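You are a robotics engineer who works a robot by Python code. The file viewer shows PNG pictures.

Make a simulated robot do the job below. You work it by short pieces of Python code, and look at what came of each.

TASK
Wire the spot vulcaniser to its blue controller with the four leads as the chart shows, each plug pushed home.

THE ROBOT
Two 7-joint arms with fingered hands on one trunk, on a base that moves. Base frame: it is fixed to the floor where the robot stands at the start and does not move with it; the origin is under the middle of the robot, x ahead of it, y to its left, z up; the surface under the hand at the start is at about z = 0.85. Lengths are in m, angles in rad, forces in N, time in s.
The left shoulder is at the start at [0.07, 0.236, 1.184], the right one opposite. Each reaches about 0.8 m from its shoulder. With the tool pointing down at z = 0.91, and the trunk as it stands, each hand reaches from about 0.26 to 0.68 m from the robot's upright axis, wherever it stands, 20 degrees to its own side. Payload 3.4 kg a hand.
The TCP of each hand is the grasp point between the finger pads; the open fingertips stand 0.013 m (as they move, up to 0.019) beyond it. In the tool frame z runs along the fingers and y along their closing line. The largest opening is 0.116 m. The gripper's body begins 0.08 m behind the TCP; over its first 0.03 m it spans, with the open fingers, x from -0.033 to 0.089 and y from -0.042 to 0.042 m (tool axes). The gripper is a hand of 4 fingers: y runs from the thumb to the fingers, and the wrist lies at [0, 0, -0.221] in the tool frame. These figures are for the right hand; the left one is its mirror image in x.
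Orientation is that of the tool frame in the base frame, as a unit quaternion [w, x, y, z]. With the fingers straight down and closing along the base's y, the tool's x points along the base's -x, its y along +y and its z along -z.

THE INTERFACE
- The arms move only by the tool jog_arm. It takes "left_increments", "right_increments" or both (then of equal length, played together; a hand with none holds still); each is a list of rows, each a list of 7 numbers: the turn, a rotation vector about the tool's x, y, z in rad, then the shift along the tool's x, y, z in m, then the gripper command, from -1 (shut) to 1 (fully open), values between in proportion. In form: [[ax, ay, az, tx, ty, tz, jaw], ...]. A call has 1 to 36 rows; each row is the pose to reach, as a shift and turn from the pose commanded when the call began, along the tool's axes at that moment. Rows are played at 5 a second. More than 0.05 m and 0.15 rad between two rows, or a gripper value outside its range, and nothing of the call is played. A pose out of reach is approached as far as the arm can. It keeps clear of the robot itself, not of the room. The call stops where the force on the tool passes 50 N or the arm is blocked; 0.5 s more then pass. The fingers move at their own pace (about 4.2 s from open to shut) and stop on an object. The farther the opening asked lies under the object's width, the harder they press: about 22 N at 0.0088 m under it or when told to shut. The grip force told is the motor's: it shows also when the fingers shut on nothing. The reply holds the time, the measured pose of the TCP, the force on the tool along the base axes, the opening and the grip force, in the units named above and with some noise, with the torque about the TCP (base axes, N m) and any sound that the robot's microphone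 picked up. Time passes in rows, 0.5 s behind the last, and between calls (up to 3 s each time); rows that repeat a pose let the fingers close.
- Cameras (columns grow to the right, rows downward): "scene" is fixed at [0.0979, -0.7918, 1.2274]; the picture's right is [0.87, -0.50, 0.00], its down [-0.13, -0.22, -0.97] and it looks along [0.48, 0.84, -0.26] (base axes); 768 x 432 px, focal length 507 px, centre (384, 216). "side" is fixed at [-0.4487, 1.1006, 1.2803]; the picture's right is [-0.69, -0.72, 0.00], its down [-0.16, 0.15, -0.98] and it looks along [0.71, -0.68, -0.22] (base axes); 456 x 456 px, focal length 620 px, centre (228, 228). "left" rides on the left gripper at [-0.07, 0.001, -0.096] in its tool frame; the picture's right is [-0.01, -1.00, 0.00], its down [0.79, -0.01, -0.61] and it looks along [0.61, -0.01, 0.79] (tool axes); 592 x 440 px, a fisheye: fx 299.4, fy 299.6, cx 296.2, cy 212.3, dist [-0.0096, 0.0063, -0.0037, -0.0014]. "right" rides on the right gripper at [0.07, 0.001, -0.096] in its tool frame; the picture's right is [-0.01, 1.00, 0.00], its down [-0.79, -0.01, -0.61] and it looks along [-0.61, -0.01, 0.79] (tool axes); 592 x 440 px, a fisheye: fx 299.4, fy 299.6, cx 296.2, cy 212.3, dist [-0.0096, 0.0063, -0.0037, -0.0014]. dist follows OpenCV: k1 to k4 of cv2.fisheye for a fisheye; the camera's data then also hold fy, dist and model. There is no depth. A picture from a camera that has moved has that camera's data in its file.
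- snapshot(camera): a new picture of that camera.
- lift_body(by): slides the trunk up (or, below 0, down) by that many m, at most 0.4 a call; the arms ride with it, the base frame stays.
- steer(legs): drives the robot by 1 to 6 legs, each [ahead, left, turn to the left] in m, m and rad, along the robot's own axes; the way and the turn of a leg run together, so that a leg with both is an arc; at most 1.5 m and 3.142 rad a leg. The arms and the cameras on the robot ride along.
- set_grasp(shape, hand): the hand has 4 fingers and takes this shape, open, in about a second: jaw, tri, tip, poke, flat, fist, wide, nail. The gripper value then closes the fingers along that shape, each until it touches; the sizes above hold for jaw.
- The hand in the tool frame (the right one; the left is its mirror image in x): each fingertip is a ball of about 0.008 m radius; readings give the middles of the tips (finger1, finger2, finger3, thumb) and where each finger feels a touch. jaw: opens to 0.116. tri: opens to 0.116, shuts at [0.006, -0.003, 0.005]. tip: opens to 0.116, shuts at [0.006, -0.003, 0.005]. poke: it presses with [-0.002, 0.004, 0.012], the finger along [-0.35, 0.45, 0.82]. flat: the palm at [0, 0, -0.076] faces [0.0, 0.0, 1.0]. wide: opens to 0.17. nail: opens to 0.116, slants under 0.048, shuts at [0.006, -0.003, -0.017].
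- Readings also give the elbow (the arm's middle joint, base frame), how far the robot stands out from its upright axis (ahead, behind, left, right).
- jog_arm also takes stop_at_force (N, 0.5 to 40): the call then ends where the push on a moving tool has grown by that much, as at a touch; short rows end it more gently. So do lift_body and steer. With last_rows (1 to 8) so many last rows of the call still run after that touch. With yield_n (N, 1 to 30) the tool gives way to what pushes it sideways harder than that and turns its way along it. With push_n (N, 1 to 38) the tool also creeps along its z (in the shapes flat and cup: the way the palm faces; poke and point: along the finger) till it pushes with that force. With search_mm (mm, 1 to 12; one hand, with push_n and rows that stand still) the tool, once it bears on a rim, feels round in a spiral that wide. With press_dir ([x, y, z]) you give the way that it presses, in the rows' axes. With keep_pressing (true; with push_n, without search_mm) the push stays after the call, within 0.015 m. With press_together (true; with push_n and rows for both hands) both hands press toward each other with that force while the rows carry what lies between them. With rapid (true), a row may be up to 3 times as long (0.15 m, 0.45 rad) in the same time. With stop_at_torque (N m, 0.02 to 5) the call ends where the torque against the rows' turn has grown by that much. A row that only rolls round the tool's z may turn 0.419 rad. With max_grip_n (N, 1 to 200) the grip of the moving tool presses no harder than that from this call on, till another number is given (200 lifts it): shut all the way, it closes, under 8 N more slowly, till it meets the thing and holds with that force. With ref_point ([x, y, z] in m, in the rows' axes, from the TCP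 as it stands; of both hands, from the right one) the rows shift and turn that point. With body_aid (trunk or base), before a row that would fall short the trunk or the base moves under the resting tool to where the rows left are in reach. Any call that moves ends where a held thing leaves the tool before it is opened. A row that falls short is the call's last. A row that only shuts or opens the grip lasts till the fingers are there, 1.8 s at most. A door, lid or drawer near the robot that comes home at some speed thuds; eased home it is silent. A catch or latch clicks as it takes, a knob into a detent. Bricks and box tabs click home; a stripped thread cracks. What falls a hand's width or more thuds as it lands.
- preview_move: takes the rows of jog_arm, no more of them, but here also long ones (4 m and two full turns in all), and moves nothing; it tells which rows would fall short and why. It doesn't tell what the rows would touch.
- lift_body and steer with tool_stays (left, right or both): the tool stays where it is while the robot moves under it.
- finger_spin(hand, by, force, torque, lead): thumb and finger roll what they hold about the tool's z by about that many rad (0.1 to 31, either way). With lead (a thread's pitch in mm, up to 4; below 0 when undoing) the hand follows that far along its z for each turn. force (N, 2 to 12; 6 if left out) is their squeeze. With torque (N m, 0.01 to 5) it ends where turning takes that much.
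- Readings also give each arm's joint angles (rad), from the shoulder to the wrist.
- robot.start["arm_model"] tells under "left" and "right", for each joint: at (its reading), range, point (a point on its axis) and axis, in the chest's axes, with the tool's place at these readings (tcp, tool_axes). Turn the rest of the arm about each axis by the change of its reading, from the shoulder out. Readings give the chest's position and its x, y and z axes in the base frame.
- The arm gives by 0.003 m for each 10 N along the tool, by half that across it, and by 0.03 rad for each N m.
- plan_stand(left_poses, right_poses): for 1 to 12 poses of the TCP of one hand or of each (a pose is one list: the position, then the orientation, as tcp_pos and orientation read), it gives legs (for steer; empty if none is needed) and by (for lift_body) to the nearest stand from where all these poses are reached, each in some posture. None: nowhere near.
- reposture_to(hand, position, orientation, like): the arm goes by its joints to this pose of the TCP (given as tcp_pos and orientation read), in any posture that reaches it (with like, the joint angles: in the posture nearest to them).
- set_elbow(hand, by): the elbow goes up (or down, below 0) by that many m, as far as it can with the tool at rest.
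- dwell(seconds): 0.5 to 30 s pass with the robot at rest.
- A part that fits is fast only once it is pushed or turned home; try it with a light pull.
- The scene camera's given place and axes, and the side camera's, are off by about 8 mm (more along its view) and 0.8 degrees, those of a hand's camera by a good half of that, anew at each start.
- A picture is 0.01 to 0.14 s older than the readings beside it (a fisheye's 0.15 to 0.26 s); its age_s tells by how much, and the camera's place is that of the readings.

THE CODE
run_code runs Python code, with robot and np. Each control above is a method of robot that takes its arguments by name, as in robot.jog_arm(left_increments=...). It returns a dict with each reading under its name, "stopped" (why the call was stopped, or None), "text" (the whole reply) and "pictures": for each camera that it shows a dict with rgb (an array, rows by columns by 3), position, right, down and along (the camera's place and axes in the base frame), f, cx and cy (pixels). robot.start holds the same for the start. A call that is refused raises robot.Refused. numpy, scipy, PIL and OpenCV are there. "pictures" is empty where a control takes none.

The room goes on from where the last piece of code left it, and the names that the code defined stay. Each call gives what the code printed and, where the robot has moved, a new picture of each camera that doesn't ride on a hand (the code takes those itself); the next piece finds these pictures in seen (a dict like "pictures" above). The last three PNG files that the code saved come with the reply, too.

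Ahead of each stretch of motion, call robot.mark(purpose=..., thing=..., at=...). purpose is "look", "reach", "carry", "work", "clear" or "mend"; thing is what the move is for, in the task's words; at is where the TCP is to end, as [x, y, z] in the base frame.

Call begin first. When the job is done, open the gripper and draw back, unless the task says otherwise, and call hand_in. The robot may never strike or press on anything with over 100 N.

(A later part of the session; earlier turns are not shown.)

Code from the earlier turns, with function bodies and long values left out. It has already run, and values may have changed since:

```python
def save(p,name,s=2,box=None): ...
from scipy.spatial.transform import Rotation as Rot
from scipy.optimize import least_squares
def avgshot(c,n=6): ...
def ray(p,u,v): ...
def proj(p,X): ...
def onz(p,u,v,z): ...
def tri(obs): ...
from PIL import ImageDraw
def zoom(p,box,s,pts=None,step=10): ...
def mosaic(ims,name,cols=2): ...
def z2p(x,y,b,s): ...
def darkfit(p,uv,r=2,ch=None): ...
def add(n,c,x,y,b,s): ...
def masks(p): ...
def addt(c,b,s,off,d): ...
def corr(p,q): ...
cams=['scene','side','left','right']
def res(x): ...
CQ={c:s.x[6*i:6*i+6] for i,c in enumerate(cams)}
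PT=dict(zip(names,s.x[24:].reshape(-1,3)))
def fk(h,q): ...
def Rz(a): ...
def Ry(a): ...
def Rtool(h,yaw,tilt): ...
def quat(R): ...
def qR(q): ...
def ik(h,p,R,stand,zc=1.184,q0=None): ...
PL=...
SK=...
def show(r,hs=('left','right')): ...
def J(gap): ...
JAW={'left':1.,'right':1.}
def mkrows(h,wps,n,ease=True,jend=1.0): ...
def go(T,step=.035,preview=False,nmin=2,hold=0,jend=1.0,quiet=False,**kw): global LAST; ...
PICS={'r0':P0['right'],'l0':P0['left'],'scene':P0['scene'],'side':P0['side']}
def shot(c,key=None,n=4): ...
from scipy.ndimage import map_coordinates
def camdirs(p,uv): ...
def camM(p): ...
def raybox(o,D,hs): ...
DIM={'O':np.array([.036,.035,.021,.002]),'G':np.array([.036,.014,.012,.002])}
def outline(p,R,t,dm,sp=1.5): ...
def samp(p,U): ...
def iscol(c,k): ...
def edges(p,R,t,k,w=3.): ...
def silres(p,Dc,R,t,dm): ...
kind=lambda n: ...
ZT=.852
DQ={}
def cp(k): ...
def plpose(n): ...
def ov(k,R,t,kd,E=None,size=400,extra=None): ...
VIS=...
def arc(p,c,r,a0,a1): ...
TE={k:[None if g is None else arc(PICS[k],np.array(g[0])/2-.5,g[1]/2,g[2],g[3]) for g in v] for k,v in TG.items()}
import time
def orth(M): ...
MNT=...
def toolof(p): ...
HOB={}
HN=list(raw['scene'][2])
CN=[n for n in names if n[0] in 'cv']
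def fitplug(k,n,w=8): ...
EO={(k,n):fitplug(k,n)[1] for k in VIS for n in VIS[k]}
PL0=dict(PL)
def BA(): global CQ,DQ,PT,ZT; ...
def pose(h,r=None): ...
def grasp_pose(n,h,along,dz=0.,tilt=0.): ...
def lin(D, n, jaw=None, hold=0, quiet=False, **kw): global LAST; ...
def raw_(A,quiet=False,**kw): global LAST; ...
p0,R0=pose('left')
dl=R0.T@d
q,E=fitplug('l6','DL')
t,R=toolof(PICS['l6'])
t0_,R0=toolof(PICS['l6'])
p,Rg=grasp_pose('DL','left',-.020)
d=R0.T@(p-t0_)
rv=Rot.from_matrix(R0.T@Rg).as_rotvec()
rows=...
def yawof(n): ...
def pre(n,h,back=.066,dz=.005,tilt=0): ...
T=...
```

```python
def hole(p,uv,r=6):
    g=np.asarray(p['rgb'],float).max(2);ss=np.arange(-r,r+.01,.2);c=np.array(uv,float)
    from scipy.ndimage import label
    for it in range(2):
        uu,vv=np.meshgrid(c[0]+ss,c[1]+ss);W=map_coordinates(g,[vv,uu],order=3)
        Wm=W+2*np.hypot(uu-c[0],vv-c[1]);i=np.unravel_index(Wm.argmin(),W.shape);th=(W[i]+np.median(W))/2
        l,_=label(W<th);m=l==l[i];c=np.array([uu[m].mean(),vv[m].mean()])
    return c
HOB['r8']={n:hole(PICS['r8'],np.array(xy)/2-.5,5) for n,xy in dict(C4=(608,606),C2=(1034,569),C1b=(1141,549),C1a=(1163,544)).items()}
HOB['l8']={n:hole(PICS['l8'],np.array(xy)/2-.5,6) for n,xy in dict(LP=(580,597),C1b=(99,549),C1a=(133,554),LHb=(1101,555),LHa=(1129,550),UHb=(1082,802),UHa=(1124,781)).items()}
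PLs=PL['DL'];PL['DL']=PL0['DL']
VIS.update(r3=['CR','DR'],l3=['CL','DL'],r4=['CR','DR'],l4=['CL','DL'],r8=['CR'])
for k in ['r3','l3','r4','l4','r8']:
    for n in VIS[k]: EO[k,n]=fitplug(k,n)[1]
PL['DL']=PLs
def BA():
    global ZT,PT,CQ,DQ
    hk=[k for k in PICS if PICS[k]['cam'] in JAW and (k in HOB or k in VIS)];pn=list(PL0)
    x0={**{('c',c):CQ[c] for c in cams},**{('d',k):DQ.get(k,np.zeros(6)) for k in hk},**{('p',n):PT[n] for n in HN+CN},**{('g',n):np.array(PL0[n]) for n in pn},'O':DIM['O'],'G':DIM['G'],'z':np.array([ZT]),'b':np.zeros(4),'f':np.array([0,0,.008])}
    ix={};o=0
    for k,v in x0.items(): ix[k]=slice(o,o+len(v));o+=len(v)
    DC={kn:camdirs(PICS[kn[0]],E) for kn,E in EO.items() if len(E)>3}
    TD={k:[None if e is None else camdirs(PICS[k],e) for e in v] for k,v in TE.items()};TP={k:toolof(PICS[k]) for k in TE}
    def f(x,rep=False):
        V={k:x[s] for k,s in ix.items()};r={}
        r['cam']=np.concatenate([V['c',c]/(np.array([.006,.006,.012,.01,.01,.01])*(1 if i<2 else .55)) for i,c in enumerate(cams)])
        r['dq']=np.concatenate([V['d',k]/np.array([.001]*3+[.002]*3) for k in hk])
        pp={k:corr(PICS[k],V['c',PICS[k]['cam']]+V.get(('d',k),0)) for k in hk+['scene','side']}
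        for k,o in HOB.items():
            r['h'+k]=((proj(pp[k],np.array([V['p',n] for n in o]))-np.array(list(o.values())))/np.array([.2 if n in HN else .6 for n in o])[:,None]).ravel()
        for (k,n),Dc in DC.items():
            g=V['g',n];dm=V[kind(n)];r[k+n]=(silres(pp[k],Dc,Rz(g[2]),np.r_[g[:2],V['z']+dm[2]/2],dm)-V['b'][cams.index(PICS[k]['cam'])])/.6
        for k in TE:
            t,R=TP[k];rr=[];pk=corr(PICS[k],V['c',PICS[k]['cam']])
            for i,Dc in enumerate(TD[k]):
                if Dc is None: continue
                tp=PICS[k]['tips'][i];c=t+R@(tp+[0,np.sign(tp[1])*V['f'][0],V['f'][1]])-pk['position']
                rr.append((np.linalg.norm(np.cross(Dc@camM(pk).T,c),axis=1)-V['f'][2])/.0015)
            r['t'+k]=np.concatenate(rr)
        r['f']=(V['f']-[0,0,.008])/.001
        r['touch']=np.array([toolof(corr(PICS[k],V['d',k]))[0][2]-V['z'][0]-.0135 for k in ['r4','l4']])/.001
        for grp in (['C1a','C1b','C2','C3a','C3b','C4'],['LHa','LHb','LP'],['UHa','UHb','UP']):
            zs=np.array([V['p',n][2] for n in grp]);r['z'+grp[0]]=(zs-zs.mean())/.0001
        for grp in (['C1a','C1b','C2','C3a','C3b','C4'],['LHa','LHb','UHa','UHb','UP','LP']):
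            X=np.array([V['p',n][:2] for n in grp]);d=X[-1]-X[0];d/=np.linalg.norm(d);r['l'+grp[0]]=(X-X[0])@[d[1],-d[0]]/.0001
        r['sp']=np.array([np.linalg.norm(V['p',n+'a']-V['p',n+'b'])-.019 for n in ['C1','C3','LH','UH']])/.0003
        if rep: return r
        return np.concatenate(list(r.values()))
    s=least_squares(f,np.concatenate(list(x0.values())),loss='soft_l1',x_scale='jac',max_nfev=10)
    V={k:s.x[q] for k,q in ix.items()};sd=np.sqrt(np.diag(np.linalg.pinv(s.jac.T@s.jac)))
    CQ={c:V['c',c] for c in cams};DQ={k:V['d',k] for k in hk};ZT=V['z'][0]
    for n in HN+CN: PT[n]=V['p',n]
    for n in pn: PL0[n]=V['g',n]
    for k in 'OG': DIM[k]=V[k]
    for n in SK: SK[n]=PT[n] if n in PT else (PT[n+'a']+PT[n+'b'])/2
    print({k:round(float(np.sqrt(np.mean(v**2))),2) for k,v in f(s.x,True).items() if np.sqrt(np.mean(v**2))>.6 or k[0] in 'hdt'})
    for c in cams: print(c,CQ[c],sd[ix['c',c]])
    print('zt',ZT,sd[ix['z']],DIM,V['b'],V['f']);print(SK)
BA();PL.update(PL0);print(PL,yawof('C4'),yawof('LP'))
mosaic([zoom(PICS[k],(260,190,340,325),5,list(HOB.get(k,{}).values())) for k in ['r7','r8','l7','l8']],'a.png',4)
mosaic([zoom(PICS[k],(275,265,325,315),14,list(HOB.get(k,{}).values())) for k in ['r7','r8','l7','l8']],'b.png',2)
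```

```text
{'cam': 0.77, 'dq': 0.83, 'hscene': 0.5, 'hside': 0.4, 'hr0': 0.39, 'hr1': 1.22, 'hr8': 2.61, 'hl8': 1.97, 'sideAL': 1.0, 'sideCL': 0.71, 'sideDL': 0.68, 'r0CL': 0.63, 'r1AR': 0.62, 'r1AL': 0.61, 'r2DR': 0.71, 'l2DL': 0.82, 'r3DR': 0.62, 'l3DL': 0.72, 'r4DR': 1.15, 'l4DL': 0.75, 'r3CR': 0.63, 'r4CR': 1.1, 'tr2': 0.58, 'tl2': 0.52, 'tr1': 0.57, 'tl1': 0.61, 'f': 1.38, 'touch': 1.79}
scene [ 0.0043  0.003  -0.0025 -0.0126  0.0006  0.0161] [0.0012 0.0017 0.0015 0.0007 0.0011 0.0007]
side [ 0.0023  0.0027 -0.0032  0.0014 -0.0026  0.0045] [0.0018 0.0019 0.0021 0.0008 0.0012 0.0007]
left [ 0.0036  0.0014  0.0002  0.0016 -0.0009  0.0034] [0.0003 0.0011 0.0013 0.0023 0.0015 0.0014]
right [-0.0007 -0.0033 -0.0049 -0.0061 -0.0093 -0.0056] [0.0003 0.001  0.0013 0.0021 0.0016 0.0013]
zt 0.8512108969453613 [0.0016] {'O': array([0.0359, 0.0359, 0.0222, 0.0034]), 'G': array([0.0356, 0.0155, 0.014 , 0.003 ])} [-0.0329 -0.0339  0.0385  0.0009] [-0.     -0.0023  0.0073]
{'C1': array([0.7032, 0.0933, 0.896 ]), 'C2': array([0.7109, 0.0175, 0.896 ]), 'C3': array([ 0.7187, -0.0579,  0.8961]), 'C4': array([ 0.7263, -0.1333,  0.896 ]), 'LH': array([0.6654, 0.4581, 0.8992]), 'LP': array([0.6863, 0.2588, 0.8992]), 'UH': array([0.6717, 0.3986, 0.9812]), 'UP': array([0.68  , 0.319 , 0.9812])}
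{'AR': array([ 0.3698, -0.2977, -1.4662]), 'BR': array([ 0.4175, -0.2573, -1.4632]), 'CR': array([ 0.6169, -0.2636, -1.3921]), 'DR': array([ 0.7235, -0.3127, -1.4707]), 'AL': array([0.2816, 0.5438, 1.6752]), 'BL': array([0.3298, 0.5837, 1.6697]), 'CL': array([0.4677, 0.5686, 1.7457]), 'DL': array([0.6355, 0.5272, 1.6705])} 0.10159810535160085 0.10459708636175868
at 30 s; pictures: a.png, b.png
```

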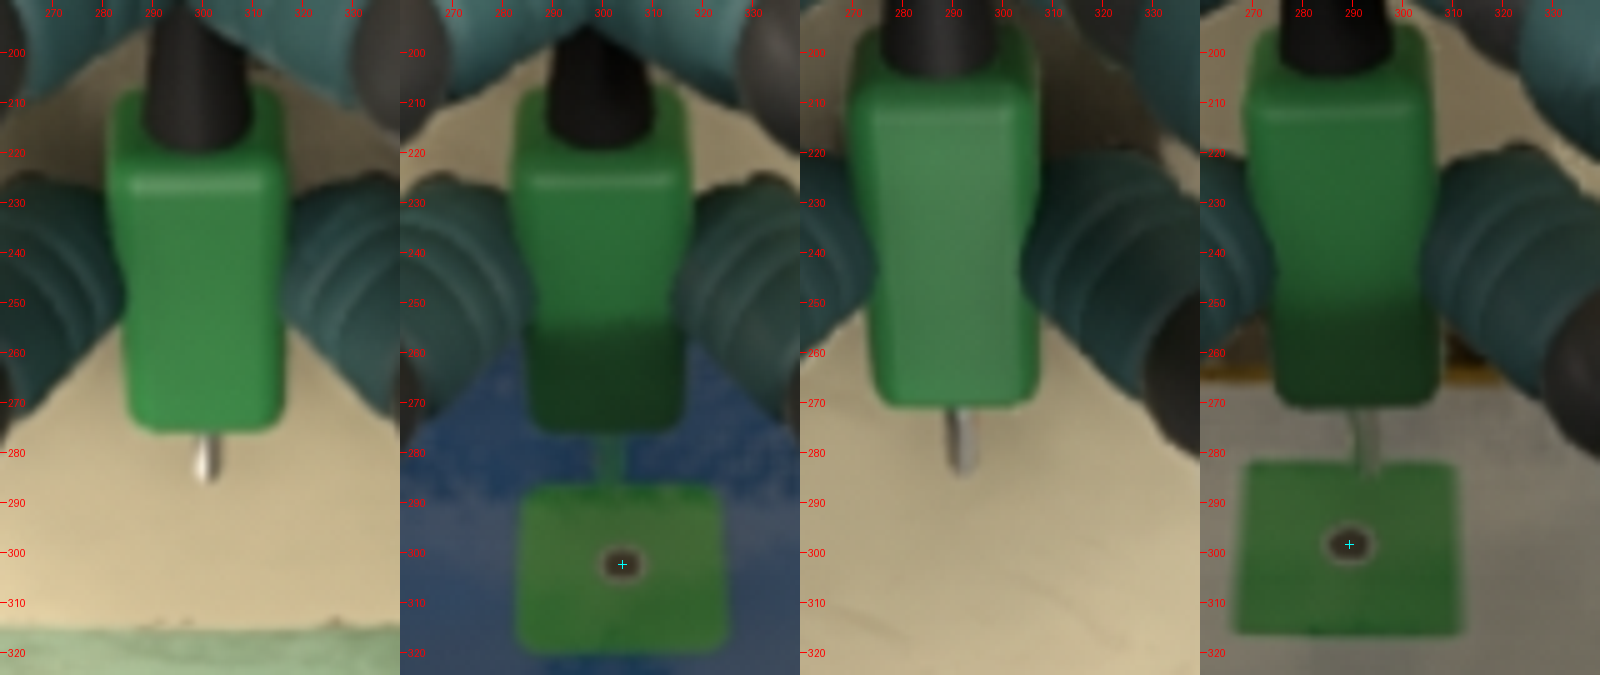

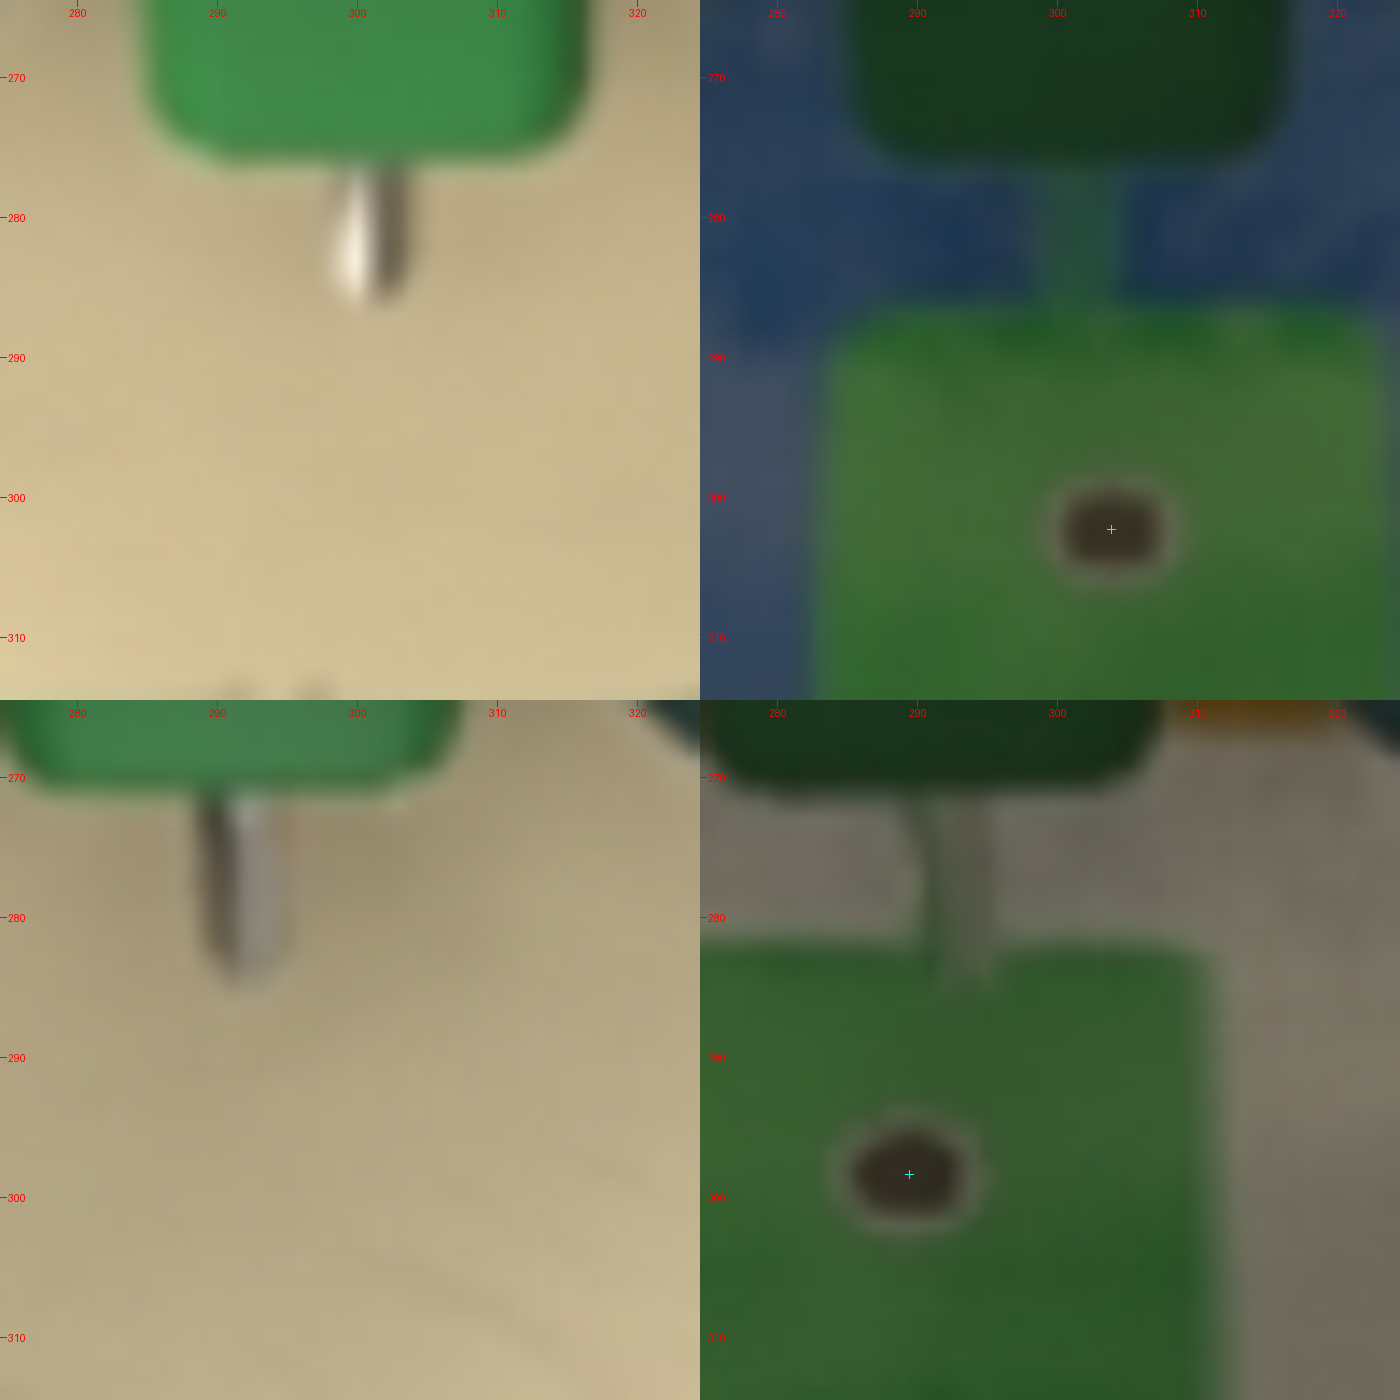

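```python
from types import SimpleNamespace
import scipy.optimize
def least_squares(f,x0,loss=None,f_scale=1.,max_nfev=25,**kw):
    if loss is None or 'bounds' in kw: return scipy.optimize.least_squares(f,x0,**kw)
    x=np.array(x0,float);cost=lambda r:np.sqrt(1+(r/f_scale)**2).sum();r=f(x)
    for it in range(max_nfev):
        Jm=np.stack([(f(x+e*1e-6)-r)/1e-6 for e in np.eye(len(x))],1);dx=np.zeros(len(x))
        for k in range(12):
            w=(1+((r+Jm@dx)/f_scale)**2)**-.25;dx=np.linalg.lstsq(Jm*w[:,None],-r*w,rcond=None)[0]
        for a in [1,.5,.2,.05,0]:
            r2=f(x+a*dx)
            if cost(r2)<=cost(r): break
        x=x+a*dx;dn=cost(r)-cost(r2);r=r2
        if dn<1e-2: break
    return SimpleNamespace(x=x,fun=r,jac=Jm*w[:,None])
t0=time.time();BA();PL.update(PL0);print(PL,yawof('C4'),yawof('LP'),time.time()-t0);print(DQ)
```

```text
{'cam': 0.91, 'dq': 0.73, 'hscene': 0.46, 'hside': 0.34, 'hr0': 0.39, 'hr1': 1.36, 'hr8': 0.25, 'hl8': 0.13, 'sideAL': 1.0, 'sideCL': 0.66, 'sideDL': 0.67, 'r0CL': 0.64, 'r1AR': 0.62, 'l2DL': 0.98, 'tr2': 0.42, 'tl2': 0.39, 'tr1': 0.28, 'tl1': 0.41, 'touch': 0.23}
scene [ 0.0029  0.0029 -0.0036 -0.0139  0.002   0.0162] [0.0012 0.001  0.0013 0.0006 0.001  0.0006]
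side [ 0.005   0.0031 -0.0027  0.0007 -0.0041  0.0046] [0.0017 0.0013 0.0019 0.0007 0.0011 0.0007]
left [ 0.0037 -0.001   0.0012 -0.0019 -0.0008  0.004 ] [0.0003 0.0006 0.0006 0.002  0.0013 0.0013]
right [-0.0006 -0.006  -0.0041 -0.0093 -0.0104 -0.0061] [0.0003 0.0005 0.0006 0.0017 0.0014 0.0012]
zt 0.8495119538857454 [0.0007] {'O': array([0.0361, 0.036 , 0.0225, 0.0034]), 'G': array([0.0357, 0.0159, 0.0142, 0.0032])} [-0.1088 -0.1226 -0.1064 -0.0956] [-0.     -0.0003  0.0076]
{'C1': array([0.7032, 0.0933, 0.8946]), 'C2': array([0.711 , 0.0177, 0.8946]), 'C3': array([ 0.7189, -0.0579,  0.8946]), 'C4': array([ 0.7267, -0.1334,  0.8946]), 'LH': array([0.6655, 0.4576, 0.8977]), 'LP': array([0.6861, 0.2584, 0.8977]), 'UH': array([0.6717, 0.3979, 0.9799]), 'UP': array([0.6799, 0.3184, 0.9799])}
{'AR': array([ 0.3694, -0.2972, -1.4648]), 'BR': array([ 0.4172, -0.257 , -1.4626]), 'CR': array([ 0.6168, -0.2637, -1.3934]), 'DR': array([ 0.7238, -0.3133, -1.4668]), 'AL': array([0.2817, 0.5426, 1.6749]), 'BL': array([0.33  , 0.5827, 1.6699]), 'CL': array([0.4677, 0.5675, 1.746 ]), 'DL': array([0.6353, 0.5261, 1.6749])} 0.1034318050048948 0.10279821260691446 8.165031909942627
{'r0': array([ 0.001 ,  0.0001, -0.0001, -0.0029,  0.0004,  0.0005]), 'l0': array([ 0.0005, -0.0001,  0.001 ,  0.0002,  0.0012, -0.0004]), 'r1': array([ 0.0017,  0.0001,  0.0014,  0.0007, -0.0007, -0.0002]), 'l1': array([-0.0004, -0.0009, -0.0011,  0.0008, -0.0014,  0.0007]), 'r2': array([ 0.0005, -0.0002, -0.0007,  0.0002,  0.0014, -0.0011]), 'l2': array([ 0.001 ,  0.    ,  0.0005,  0.0002, -0.0014, -0.0002]), 'r3': array([ 0.0003,  0.0019, -0.0002, -0.0011, -0.0004, -0.0004]), 'l3': array([-0.0001,  0.0019, -0.0011, -0.0013,  0.0044,  0.0005]), 'r4': array([-0.0012,  0.0008,  0.0015, -0.0003, -0.0017,  0.0003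]), 'l4': array([ 0.0004, -0.0001,  0.0003,  0.0001,  0.0001, -0.0003]), 'r8': array([-0.0005,  0.0002, -0.0007,  0.0006,  0.0008,  0.0001]), 'l8': array([-0.0008, -0.0004,  0.0006,  0.0002, -0.0006, -0.0001])}
at 30 s; pictures: none, as the robot has not moved
```

```python
def tcam(k):
    p=dict(PICS[k]);t,M=MNT[p['cam']];p['position']=t;p['right'],p['down'],p['along']=M.T;return corr(p,CQ[p['cam']])
R,t=plpose('DL');print('pin',R.T@(onz(cp('l3'),288,186.5-4,t[2])-t))
R,t=plpose('DR');print('pin',R.T@(onz(cp('r3'),300.8,272.3-3,t[2])-t))
R,t=plpose('CR');print('pinO',[R.T@(onz(cp('r8'),*uv,t[2])-t) for uv in [(39,94.5),(49,122.5)]])
BT={'right':np.diag([-1.,1,-1]),'left':np.diag([1.,-1,-1])}
def edges2(p,R,t,k,w=3.):
    U,N=outline(p,R,t,DIM[k]);ss=np.arange(-w-2.5,w+2.51,.1);Pr=samp(p,U[:,None]+N[:,None]*ss[None,:,None])
    g=np.linalg.norm(Pr[:,10:]-Pr[:,:-10],axis=2);out=[]
    D=camdirs(p,U)@camM(p).T;o=p['position'];bad=np.zeros(len(U),bool)
    balls=[(tp+s*np.array([0,np.sign(tp[1])*.62,-.78]),.0095+s*.08) for tp in p['tips'] for s in np.arange(0,.045,.003)]
    balls+=[(t-R[:,0]*(.018+s),.006 if k=='G' else .0075) for s in np.arange(0,.014,.002)]
    for c,r in balls: bad|=np.linalg.norm(np.cross(D,c-o),axis=1)<r
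    for i in np.where(~bad)[0]:
        idx=np.arange(25,len(ss)-25);j=idx[np.argmax(g[i,idx-5])]
        if g[i,j-5]<max(g[i,j-6],g[i,j-4]) or g[i,j-5]<7: continue
        out.append(U[i]+N[i]*ss[j])
    return np.array(out)
def HP(h,q): return BT[h]@Rot.from_euler('ZYX',q[3:]).as_matrix(),BT[h]@q[:3]   # q: fwd,left,up,yaw,pitch(down),roll
def pins(kd): return np.array([[PINL[kd],0,0]]) if kd=='G' else np.array([[PINL[kd],.0095,0],[PINL[kd],-.0095,0]])
PINL={'G':.031,'O':.035}
def inhand(k,kd,q0,sig,tips=None,ws=(5,2.5,1.5)):
    p=tcam(k);h=p['cam'];q=np.array(q0,float)
    for w in ws:
        E=edges2(p,*HP(h,q),kd,w);Dc=camdirs(p,E)
        def f(v):
            R,t=HP(h,v);r=[(silres(p,Dc,R,t,DIM[kd])+.1)/.6,(v-q0)/sig]
            if tips is not None: r.append(((proj(p,pins(kd)@R.T+t)-tips)/[.25,.5]).ravel())
            return np.concatenate(r)
        s=least_squares(f,q,loss='soft_l1');q=s.x
    R,t=HP(h,q);U,_=outline(p,R,t,DIM[kd]);b=(235,170,355,330);sc=4;im=zoom(p,b,sc,proj(p,pins(kd)@R.T+t),20);d=ImageDraw.Draw(im)
    V=(U+.5-b[:2])*sc;d.line([tuple(v) for v in np.r_[V,V[:1]]],fill='blue')
    for v in (E+.5-b[:2])*sc: d.ellipse([v[0]-1,v[1]-1,v[0]+1,v[1]+1],fill='white')
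    print(k,'q',q,'sd',np.sqrt(np.diag(np.linalg.inv(s.jac.T@s.jac))),'rms %.2f'%np.sqrt(np.mean(s.fun**2)),'tip',BT[h]@(t+R[:,0]*PINL[kd]))
    return q,im
def locate(k):
    o=HOB[k];c=PICS[k]['cam'];X=np.array([PT[n] for n in o]);U=np.array(list(o.values()))
    s=least_squares(lambda v:np.r_[((proj(corr(PICS[k],CQ[c]+v),X)-U)/.25).ravel(),v/np.array([.0012]*3+[.002]*3)],np.zeros(6),loss='soft_l1');DQ[k]=s.x
    print(k,'dq',s.x,'res',np.round(s.fun[:-6]*.25,1))
def truetool(k):
    p=cp(k);q=tcam(k);R=camM(p)@camM(q).T;return p['position']-R@q['position'],R
ims=[];Q={}
for h,k1,k2,x0,tp1,tp2,sn in [('right','r7','r8',.021,(301.1,283.1),(301.7,283.3),'C4'),('left','l7','l8',.019,(291.9,281.8),(293,282.2),'LP')]:
    q,im=inhand(k1,'G',[x0,0,-.0062,0,0,0],[.005,.003,.0005,.1,.01,.02],tp1);ims.append(im)
    q,im=inhand(k2,'G',q,[.0005,.001,.0005,.1,.05,.03],tp2);ims.append(im);Q[h]=q
    t,R=truetool(k2);print('socket',BT[h]@R.T@(SK[sn]-t),'axis',BT[h]@R.T@Rz(yawof(sn))[:,0])
mosaic(ims,'a.png',2)
```

```text
pin [0.0294 0.     0.    ]
pin [ 0.0303 -0.0002  0.    ]
pinO [array([ 0.0355, -0.0097,  0.    ]), array([0.0352, 0.0096, 0.    ])]
r7 q [ 0.0209 -0.0004 -0.0069  0.0255  0.0051  0.0091] sd [0.0003 0.     0.0003 0.0034 0.0085 0.0135] rms 0.61 tip [ 0.0519  0.0004 -0.0071]
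r8 q [ 0.0214 -0.0002 -0.007   0.018   0.0229  0.0144] sd [0.0004 0.0001 0.0003 0.0034 0.0159 0.0162] rms 0.41 tip [ 0.0524  0.0004 -0.0077]
socket [ 0.0685  0.0018 -0.0063] axis [1.     0.0057 0.0031]
l7 q [ 0.019   0.0008 -0.0051  0.0307 -0.0237  0.001 ] sd [0.0003 0.     0.0004 0.0026 0.0113 0.012 ] rms 0.68 tip [ 0.05    0.0017 -0.0044]
l8 q [ 0.0194  0.0006 -0.0057  0.0522 -0.0591  0.0031] sd [0.0003 0.     0.0003 0.0026 0.0146 0.0135] rms 0.58 tip [ 0.0503  0.0023 -0.0039]
socket [ 0.0644  0.0003 -0.0036] axis [ 1.      0.0028 -0.0033]
at 30 s; pictures: a.png
```

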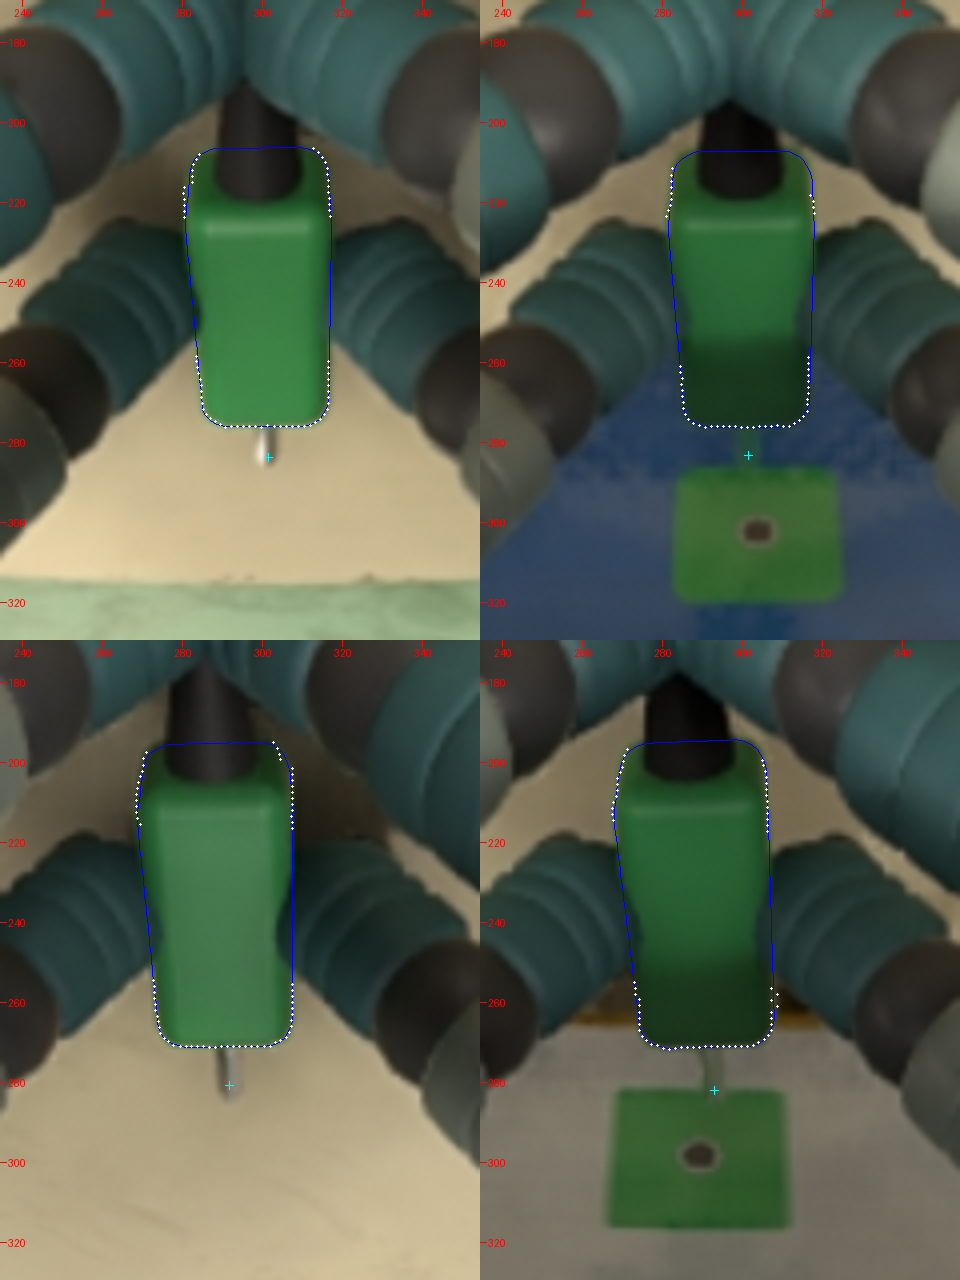

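```python
PINL['G']=.030
def aimrow(h,tip,target,yaw=0.,pitch=0.,roll=0.):
    Rr=Rot.from_euler('ZYX',[yaw,pitch,roll]);d=np.array(target)-Rr.apply(tip)
    return np.r_[BT[h]@Rr.as_rotvec(),BT[h]@d]
def ramp(h,row,ss=(.3,.75,1)): return [[*(row*s),JAW[h]] for s in ss]
robot.mark(purpose='carry',thing='green plugs to socket 4 and lower probe',at=pre('C4','right',.056)[0].tolist())
raw_({'right':ramp('right',aimrow('right',[.0514,.0004,-.0071],[.0685-.0045,.0018,-.0063],yaw=-.012)),
      'left':ramp('left',aimrow('left',[.0497,.0023,-.0042],[.0644-.0045,.0003,-.0036],yaw=-.03))})
shot('right','r9',6);shot('left','l9',6)
def bright(p,g=1.8): q=dict(p);q['rgb']=np.clip(p['rgb']*g,0,255);return q
mosaic([zoom(bright(PICS[k]),(270,255,325,310),13) for k in ['r9','l9']],'a.png',2)
mosaic([zoom(PICS[k],(0,180,592,440),2.5,proj(cp(k),np.array([PT[n] for n in HN])),50) for k in ['r9','l9']],'b.png',1)
```

```text
t 31.7 stopped None {'left_touch': [None, [0.0175, 0.0073, 0.0036], [0.0182, -0.0081, 0.0038], None], 'right_touch': [None, [-0.0192, 0.0082, 0.0048], [-0.0188, -0.0081, 0.005], None], "left joints allow a turn about the tool's z of": [2.269, -3.665], "right joints allow a turn about the tool's z of": [4.014, -1.92]}
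right p [0.6699, -0.1364, 0.9034] q [0.0, -0.044, 0.999, 0.0] F [0.6, 0.2, 0.1] T [-0.02, 0.0, -0.01] gap 0.0072 22.1 
   tips [[0.019, 0.0037, 0.001], [-0.0186, 0.0131, 0.0055], [-0.0191, -0.0133, 0.0049], [0.0191, -0.0056, 0.0022]] 
   j [1.751, 0.857, -2.002, 1.522, 1.705, -1.281, -0.941] elb [0.428, -0.3097, 1.2108]
left p [0.6324, 0.2546, 0.9044] q [0.001, 0.999, 0.038, 0.0] F [0.3, 0.0, -0.2] T [0.03, -0.02, 0.03] gap 0.0 20.4 
   tips [[-0.0191, 0.0061, 0.0057], [0.019, 0.0119, 0.0044], [0.0187, -0.0137, 0.0039], [-0.019, -0.0039, 0.0051]] 
   j [1.593, 0.483, -1.782, 1.435, 1.616, -1.374, -0.649] elb [0.4105, 0.4575, 1.1828]
at 34 s; pictures: scene, side, a.png, b.png
```

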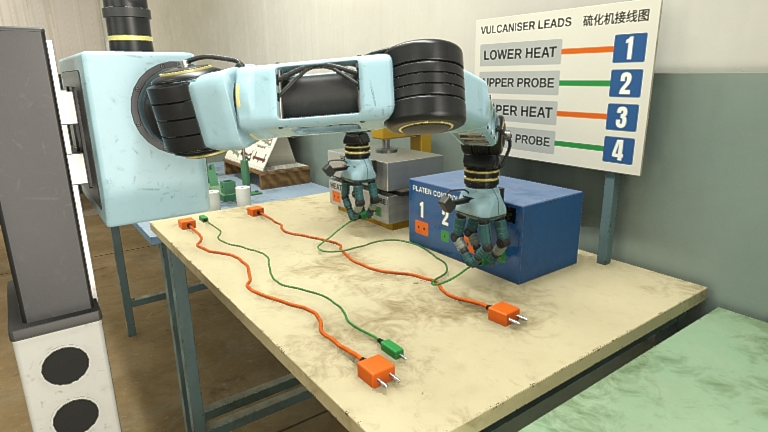

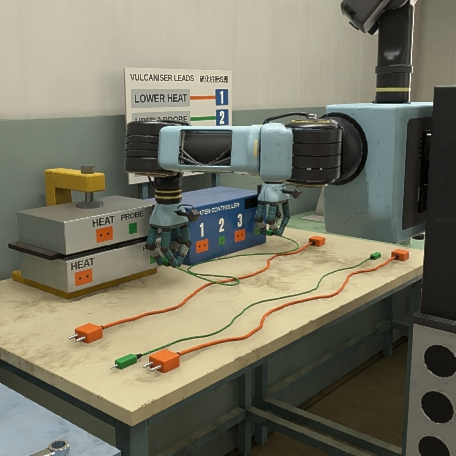

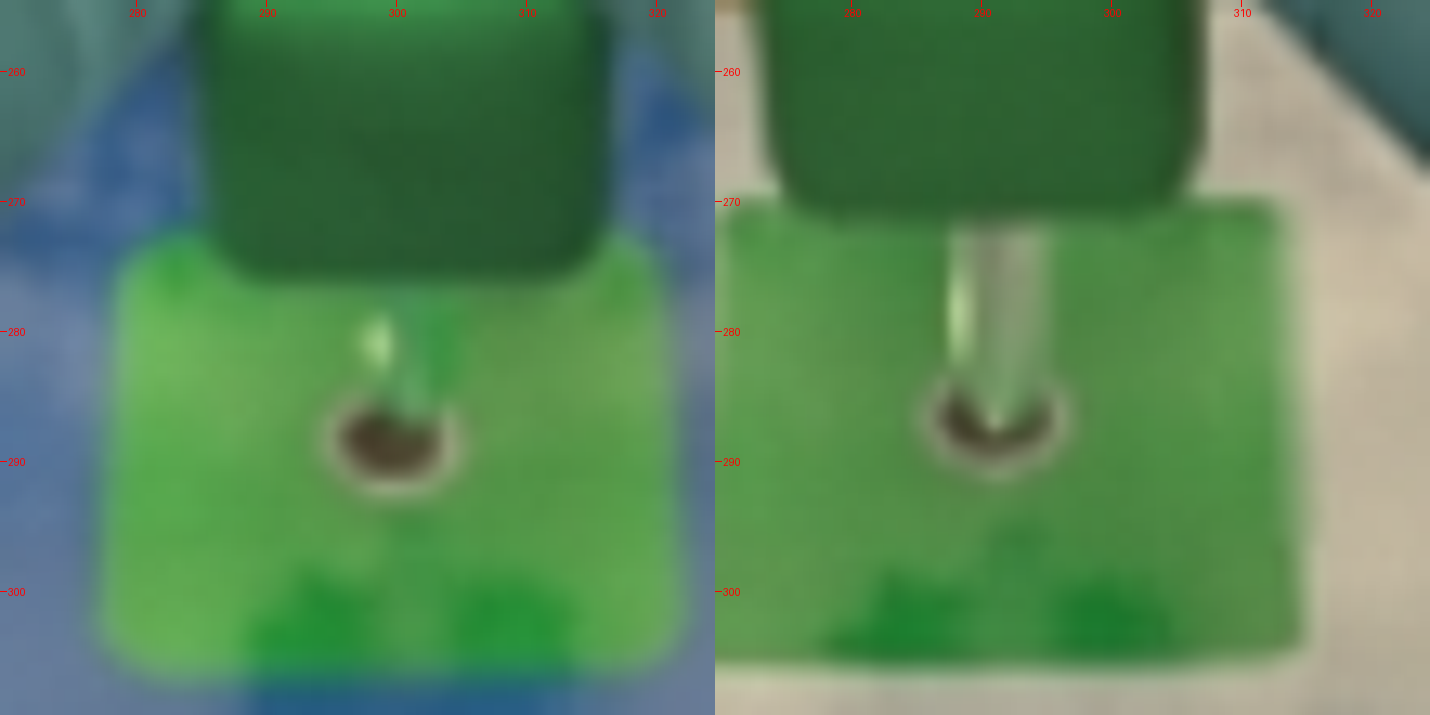

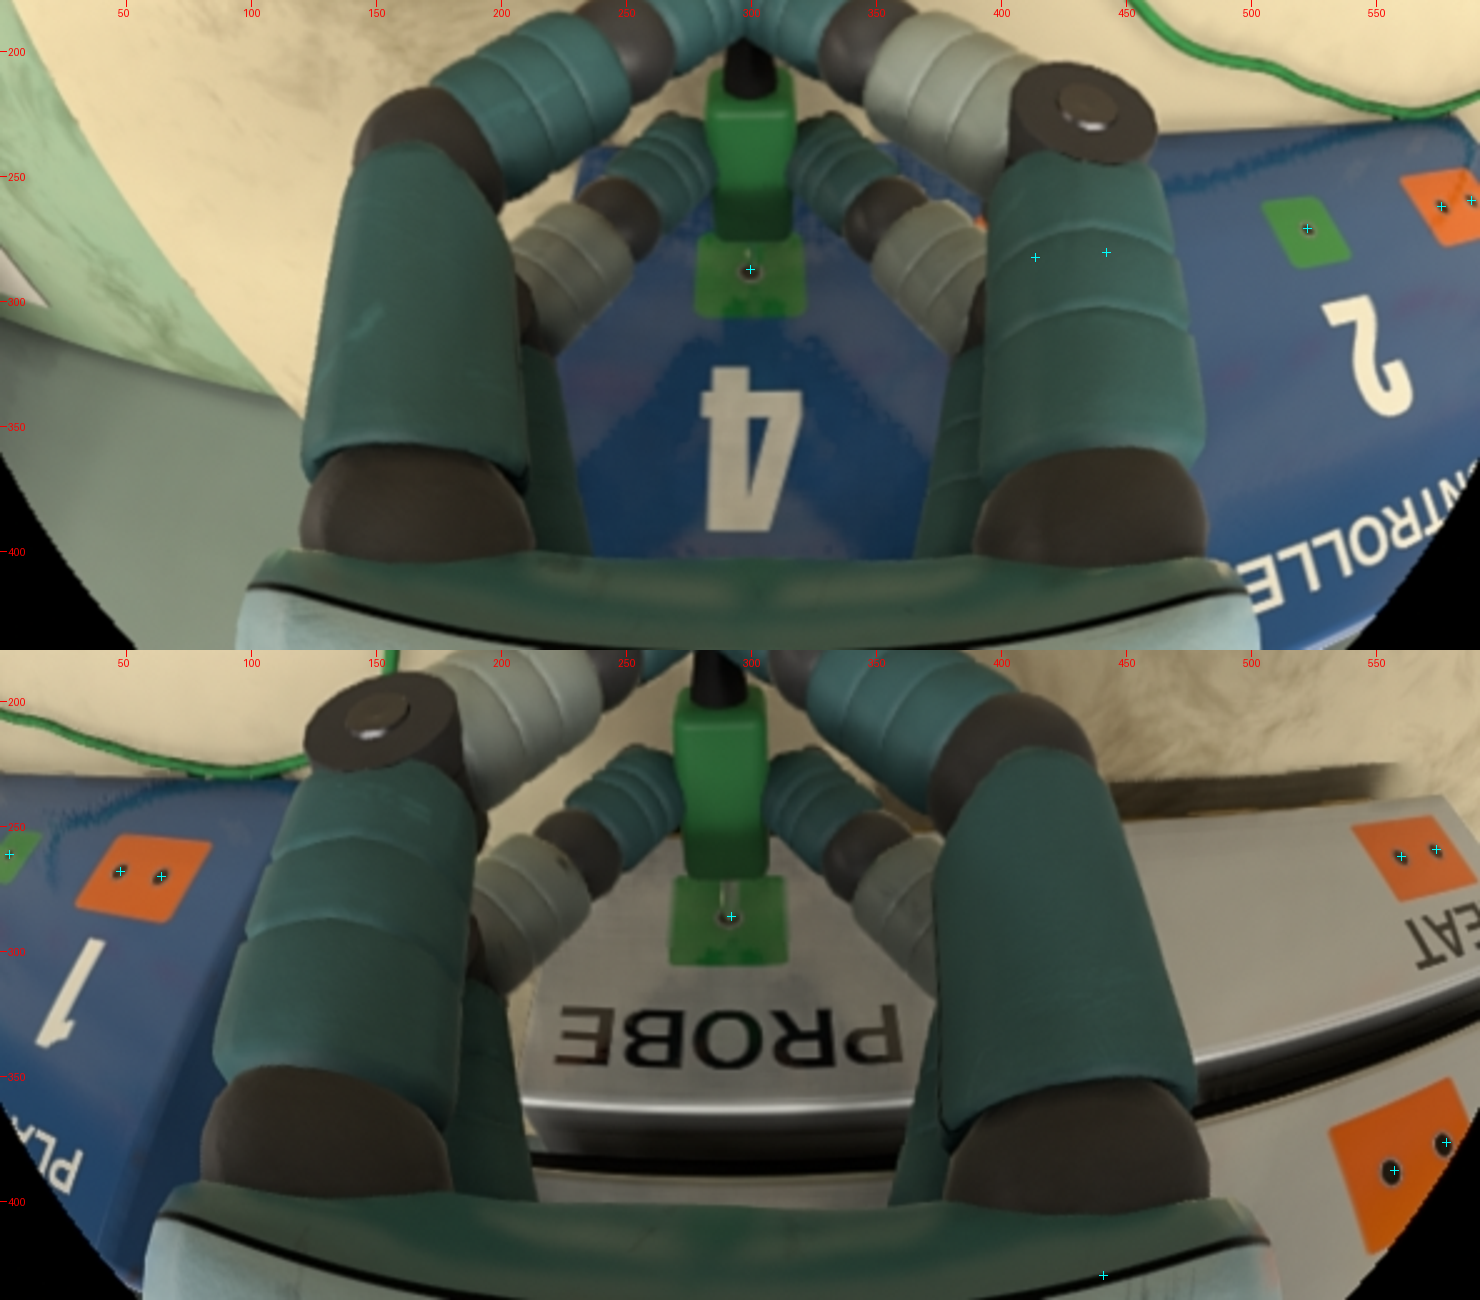

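```python
def holes(k,ns,man={}):
    DQ.pop(k,None);HOB[k]={n:hole(PICS[k],proj(cp(k),PT[n]),6) for n in ns};HOB[k].update({n:np.array(v,float) for n,v in man.items()});locate(k)
def sock(k,sn):
    h=PICS[k]['cam'];t,R=truetool(k);s=BT[h]@R.T@(SK[sn]-t);e=Rot.from_matrix(BT[h]@R.T@Rz(yawof(sn))).as_euler('ZYX');print('socket',s,'ypr',e);return s,e
holes('r9',['C2','C1b'],{'C4':(299.6,288.4)});holes('l9',['C1a','C1b','LHa','LHb','UHb'],{'LP':(291.0,286.5)})
ims=[]
for h,k,tp,sn in [('right','r9',(301.4,283.3),'C4'),('left','l9',(291.3,282.2),'LP')]:
    q,im=inhand(k,'G',Q[h],[.0005,.001,.0005,.1,.03,.03],tp);ims.append(im);Q[h]=q;sock(k,sn)
mosaic(ims,'a.png')
```

```text
r9 dq [ 0.0002 -0.0005  0.0005  0.0003  0.0003  0.0016] res [-0.   0.1  0.   0.   0.  -0.1]
l9 dq [ 0.0009 -0.0004 -0.0002 -0.0006 -0.0014 -0.0001] res [ 0.  -0.1 -0.   0.  -0.   0.  -0.1  0.   0.1 -0.1  0.   0.1]
r9 q [ 0.0215 -0.0002 -0.0073  0.0154 -0.0011  0.0085] sd [0.0003 0.0001 0.0003 0.0032 0.0157 0.0157] rms 0.40 tip [ 0.0515  0.0003 -0.0073]
socket [ 0.0564 -0.0007 -0.0074] ypr [ 0.0143  0.0017 -0.0009]
l9 q [ 0.0194  0.0005 -0.0059  0.0342 -0.102  -0.0052] sd [0.0003 0.     0.0003 0.0028 0.0144 0.0137] rms 0.47 tip [ 0.0492  0.0015 -0.0029]
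socket [ 0.0547  0.0012 -0.0044] ypr [ 0.0268 -0.001   0.0019]
at 34 s; pictures: a.png
```

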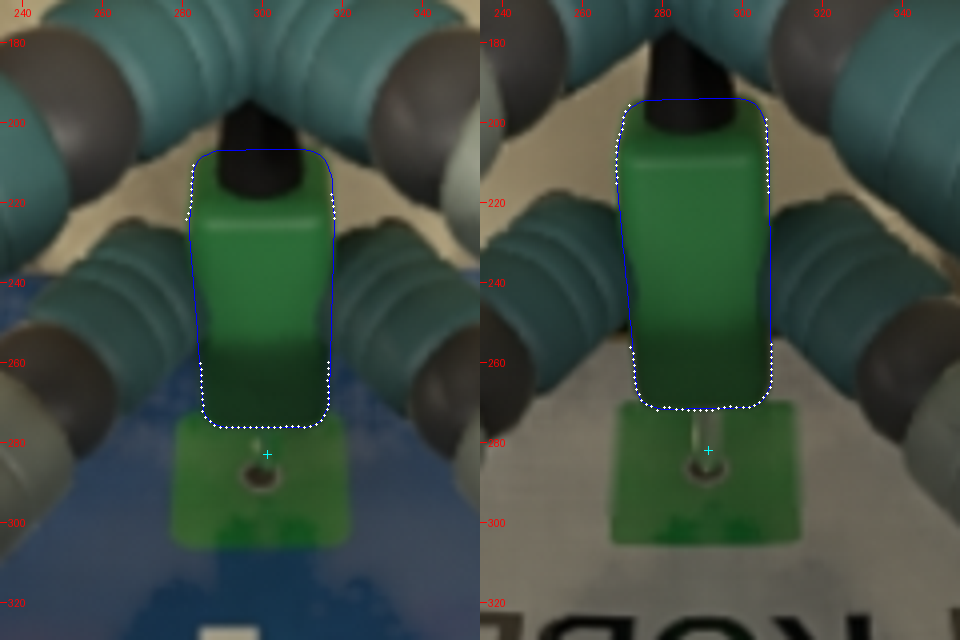

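```python
def path(h,pts,**kw):
    return raw_({h:[[*(BT[h]@(np.array(p[3:],float) if len(p)>3 else np.zeros(3))),*(BT[h]@np.array(p[:3],float)/1000),JAW[h]] for p in pts]},**kw)
robot.mark(purpose='work',thing='green plug into socket 4',at=pre('C4','right',.039,.007)[0].tolist())
path('right',[(1,-1,0),(2.5,-1,0)]+[(x,-1,0) for x in np.arange(4.5,19,2)],stop_at_force=5)
shot('right','r10',4);shot('left','l10',4)
mosaic([zoom(bright(PICS[k]),(260,235,335,310),10) for k in ['r10','l10']],'a.png',2)
holes('r10',['C2']);q,im=inhand('r10','G',Q['right'],[.003,.001,.001,.1,.1,.03]);sock('r10','C4')
q2,im2=inhand('l10','G',Q['left'],[.0005,.001,.0005,.1,.1,.03]);mosaic([im,im2],'b.png')
```

```text
t 36.6 stopped stopped in row 10 (right hand): the force on the tool changed by as much as was asked; the commanded pose now lies on the row's line, as far along as the tool got {'left_touch': [None, [0.0177, 0.0072, 0.004], [0.0188, -0.0095, 0.0037], None], 'right_touch': [None, [-0.0197, 0.0083, 0.0048], [-0.0173, -0.0087, 0.0049], None], "right joints allow a turn about the tool's z of": [4.014, -1.92], 'stopped in row 10 (right hand)': "the force on the tool changed by as much as was asked; the commanded pose now lies on the row's line, as far along as the tool got"}
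right p [0.6835, -0.1372, 0.9009] q [0.0, -0.046, 0.999, 0.0] F [-0.7, 1.5, -0.6] T [-0.01, 0.04, 0.06] gap 0.0072 21.5 
   tips [[0.019, 0.0037, 0.001], [-0.0186, 0.0131, 0.0055], [-0.0191, -0.0133, 0.0049], [0.0191, -0.0056, 0.0022]] 
   j [1.73, 0.824, -1.984, 1.45, 1.716, -1.288, -0.979] elb [0.4347, -0.3014, 1.205]
r10 dq [-0.0001 -0.0005  0.0002  0.0002 -0.0001 -0.0002] res [-0. -0.]
r10 q [ 0.0233  0.0001 -0.0087  0.0571 -0.0499  0.0063] sd [0.0007 0.0001 0.0008 0.006  0.0547 0.0201] rms 0.98 tip [ 0.0532  0.0019 -0.0072]
socket [ 0.0438  0.0004 -0.0064] ypr [ 0.0094  0.     -0.0009]
l10 q [ 0.0194  0.0006 -0.0064  0.037  -0.1247  0.002 ] sd [0.0003 0.0001 0.0003 0.0034 0.0279 0.015 ] rms 0.37 tip [ 0.0491  0.0017 -0.0027]
at 38 s; pictures: scene, side, a.png, b.png
```

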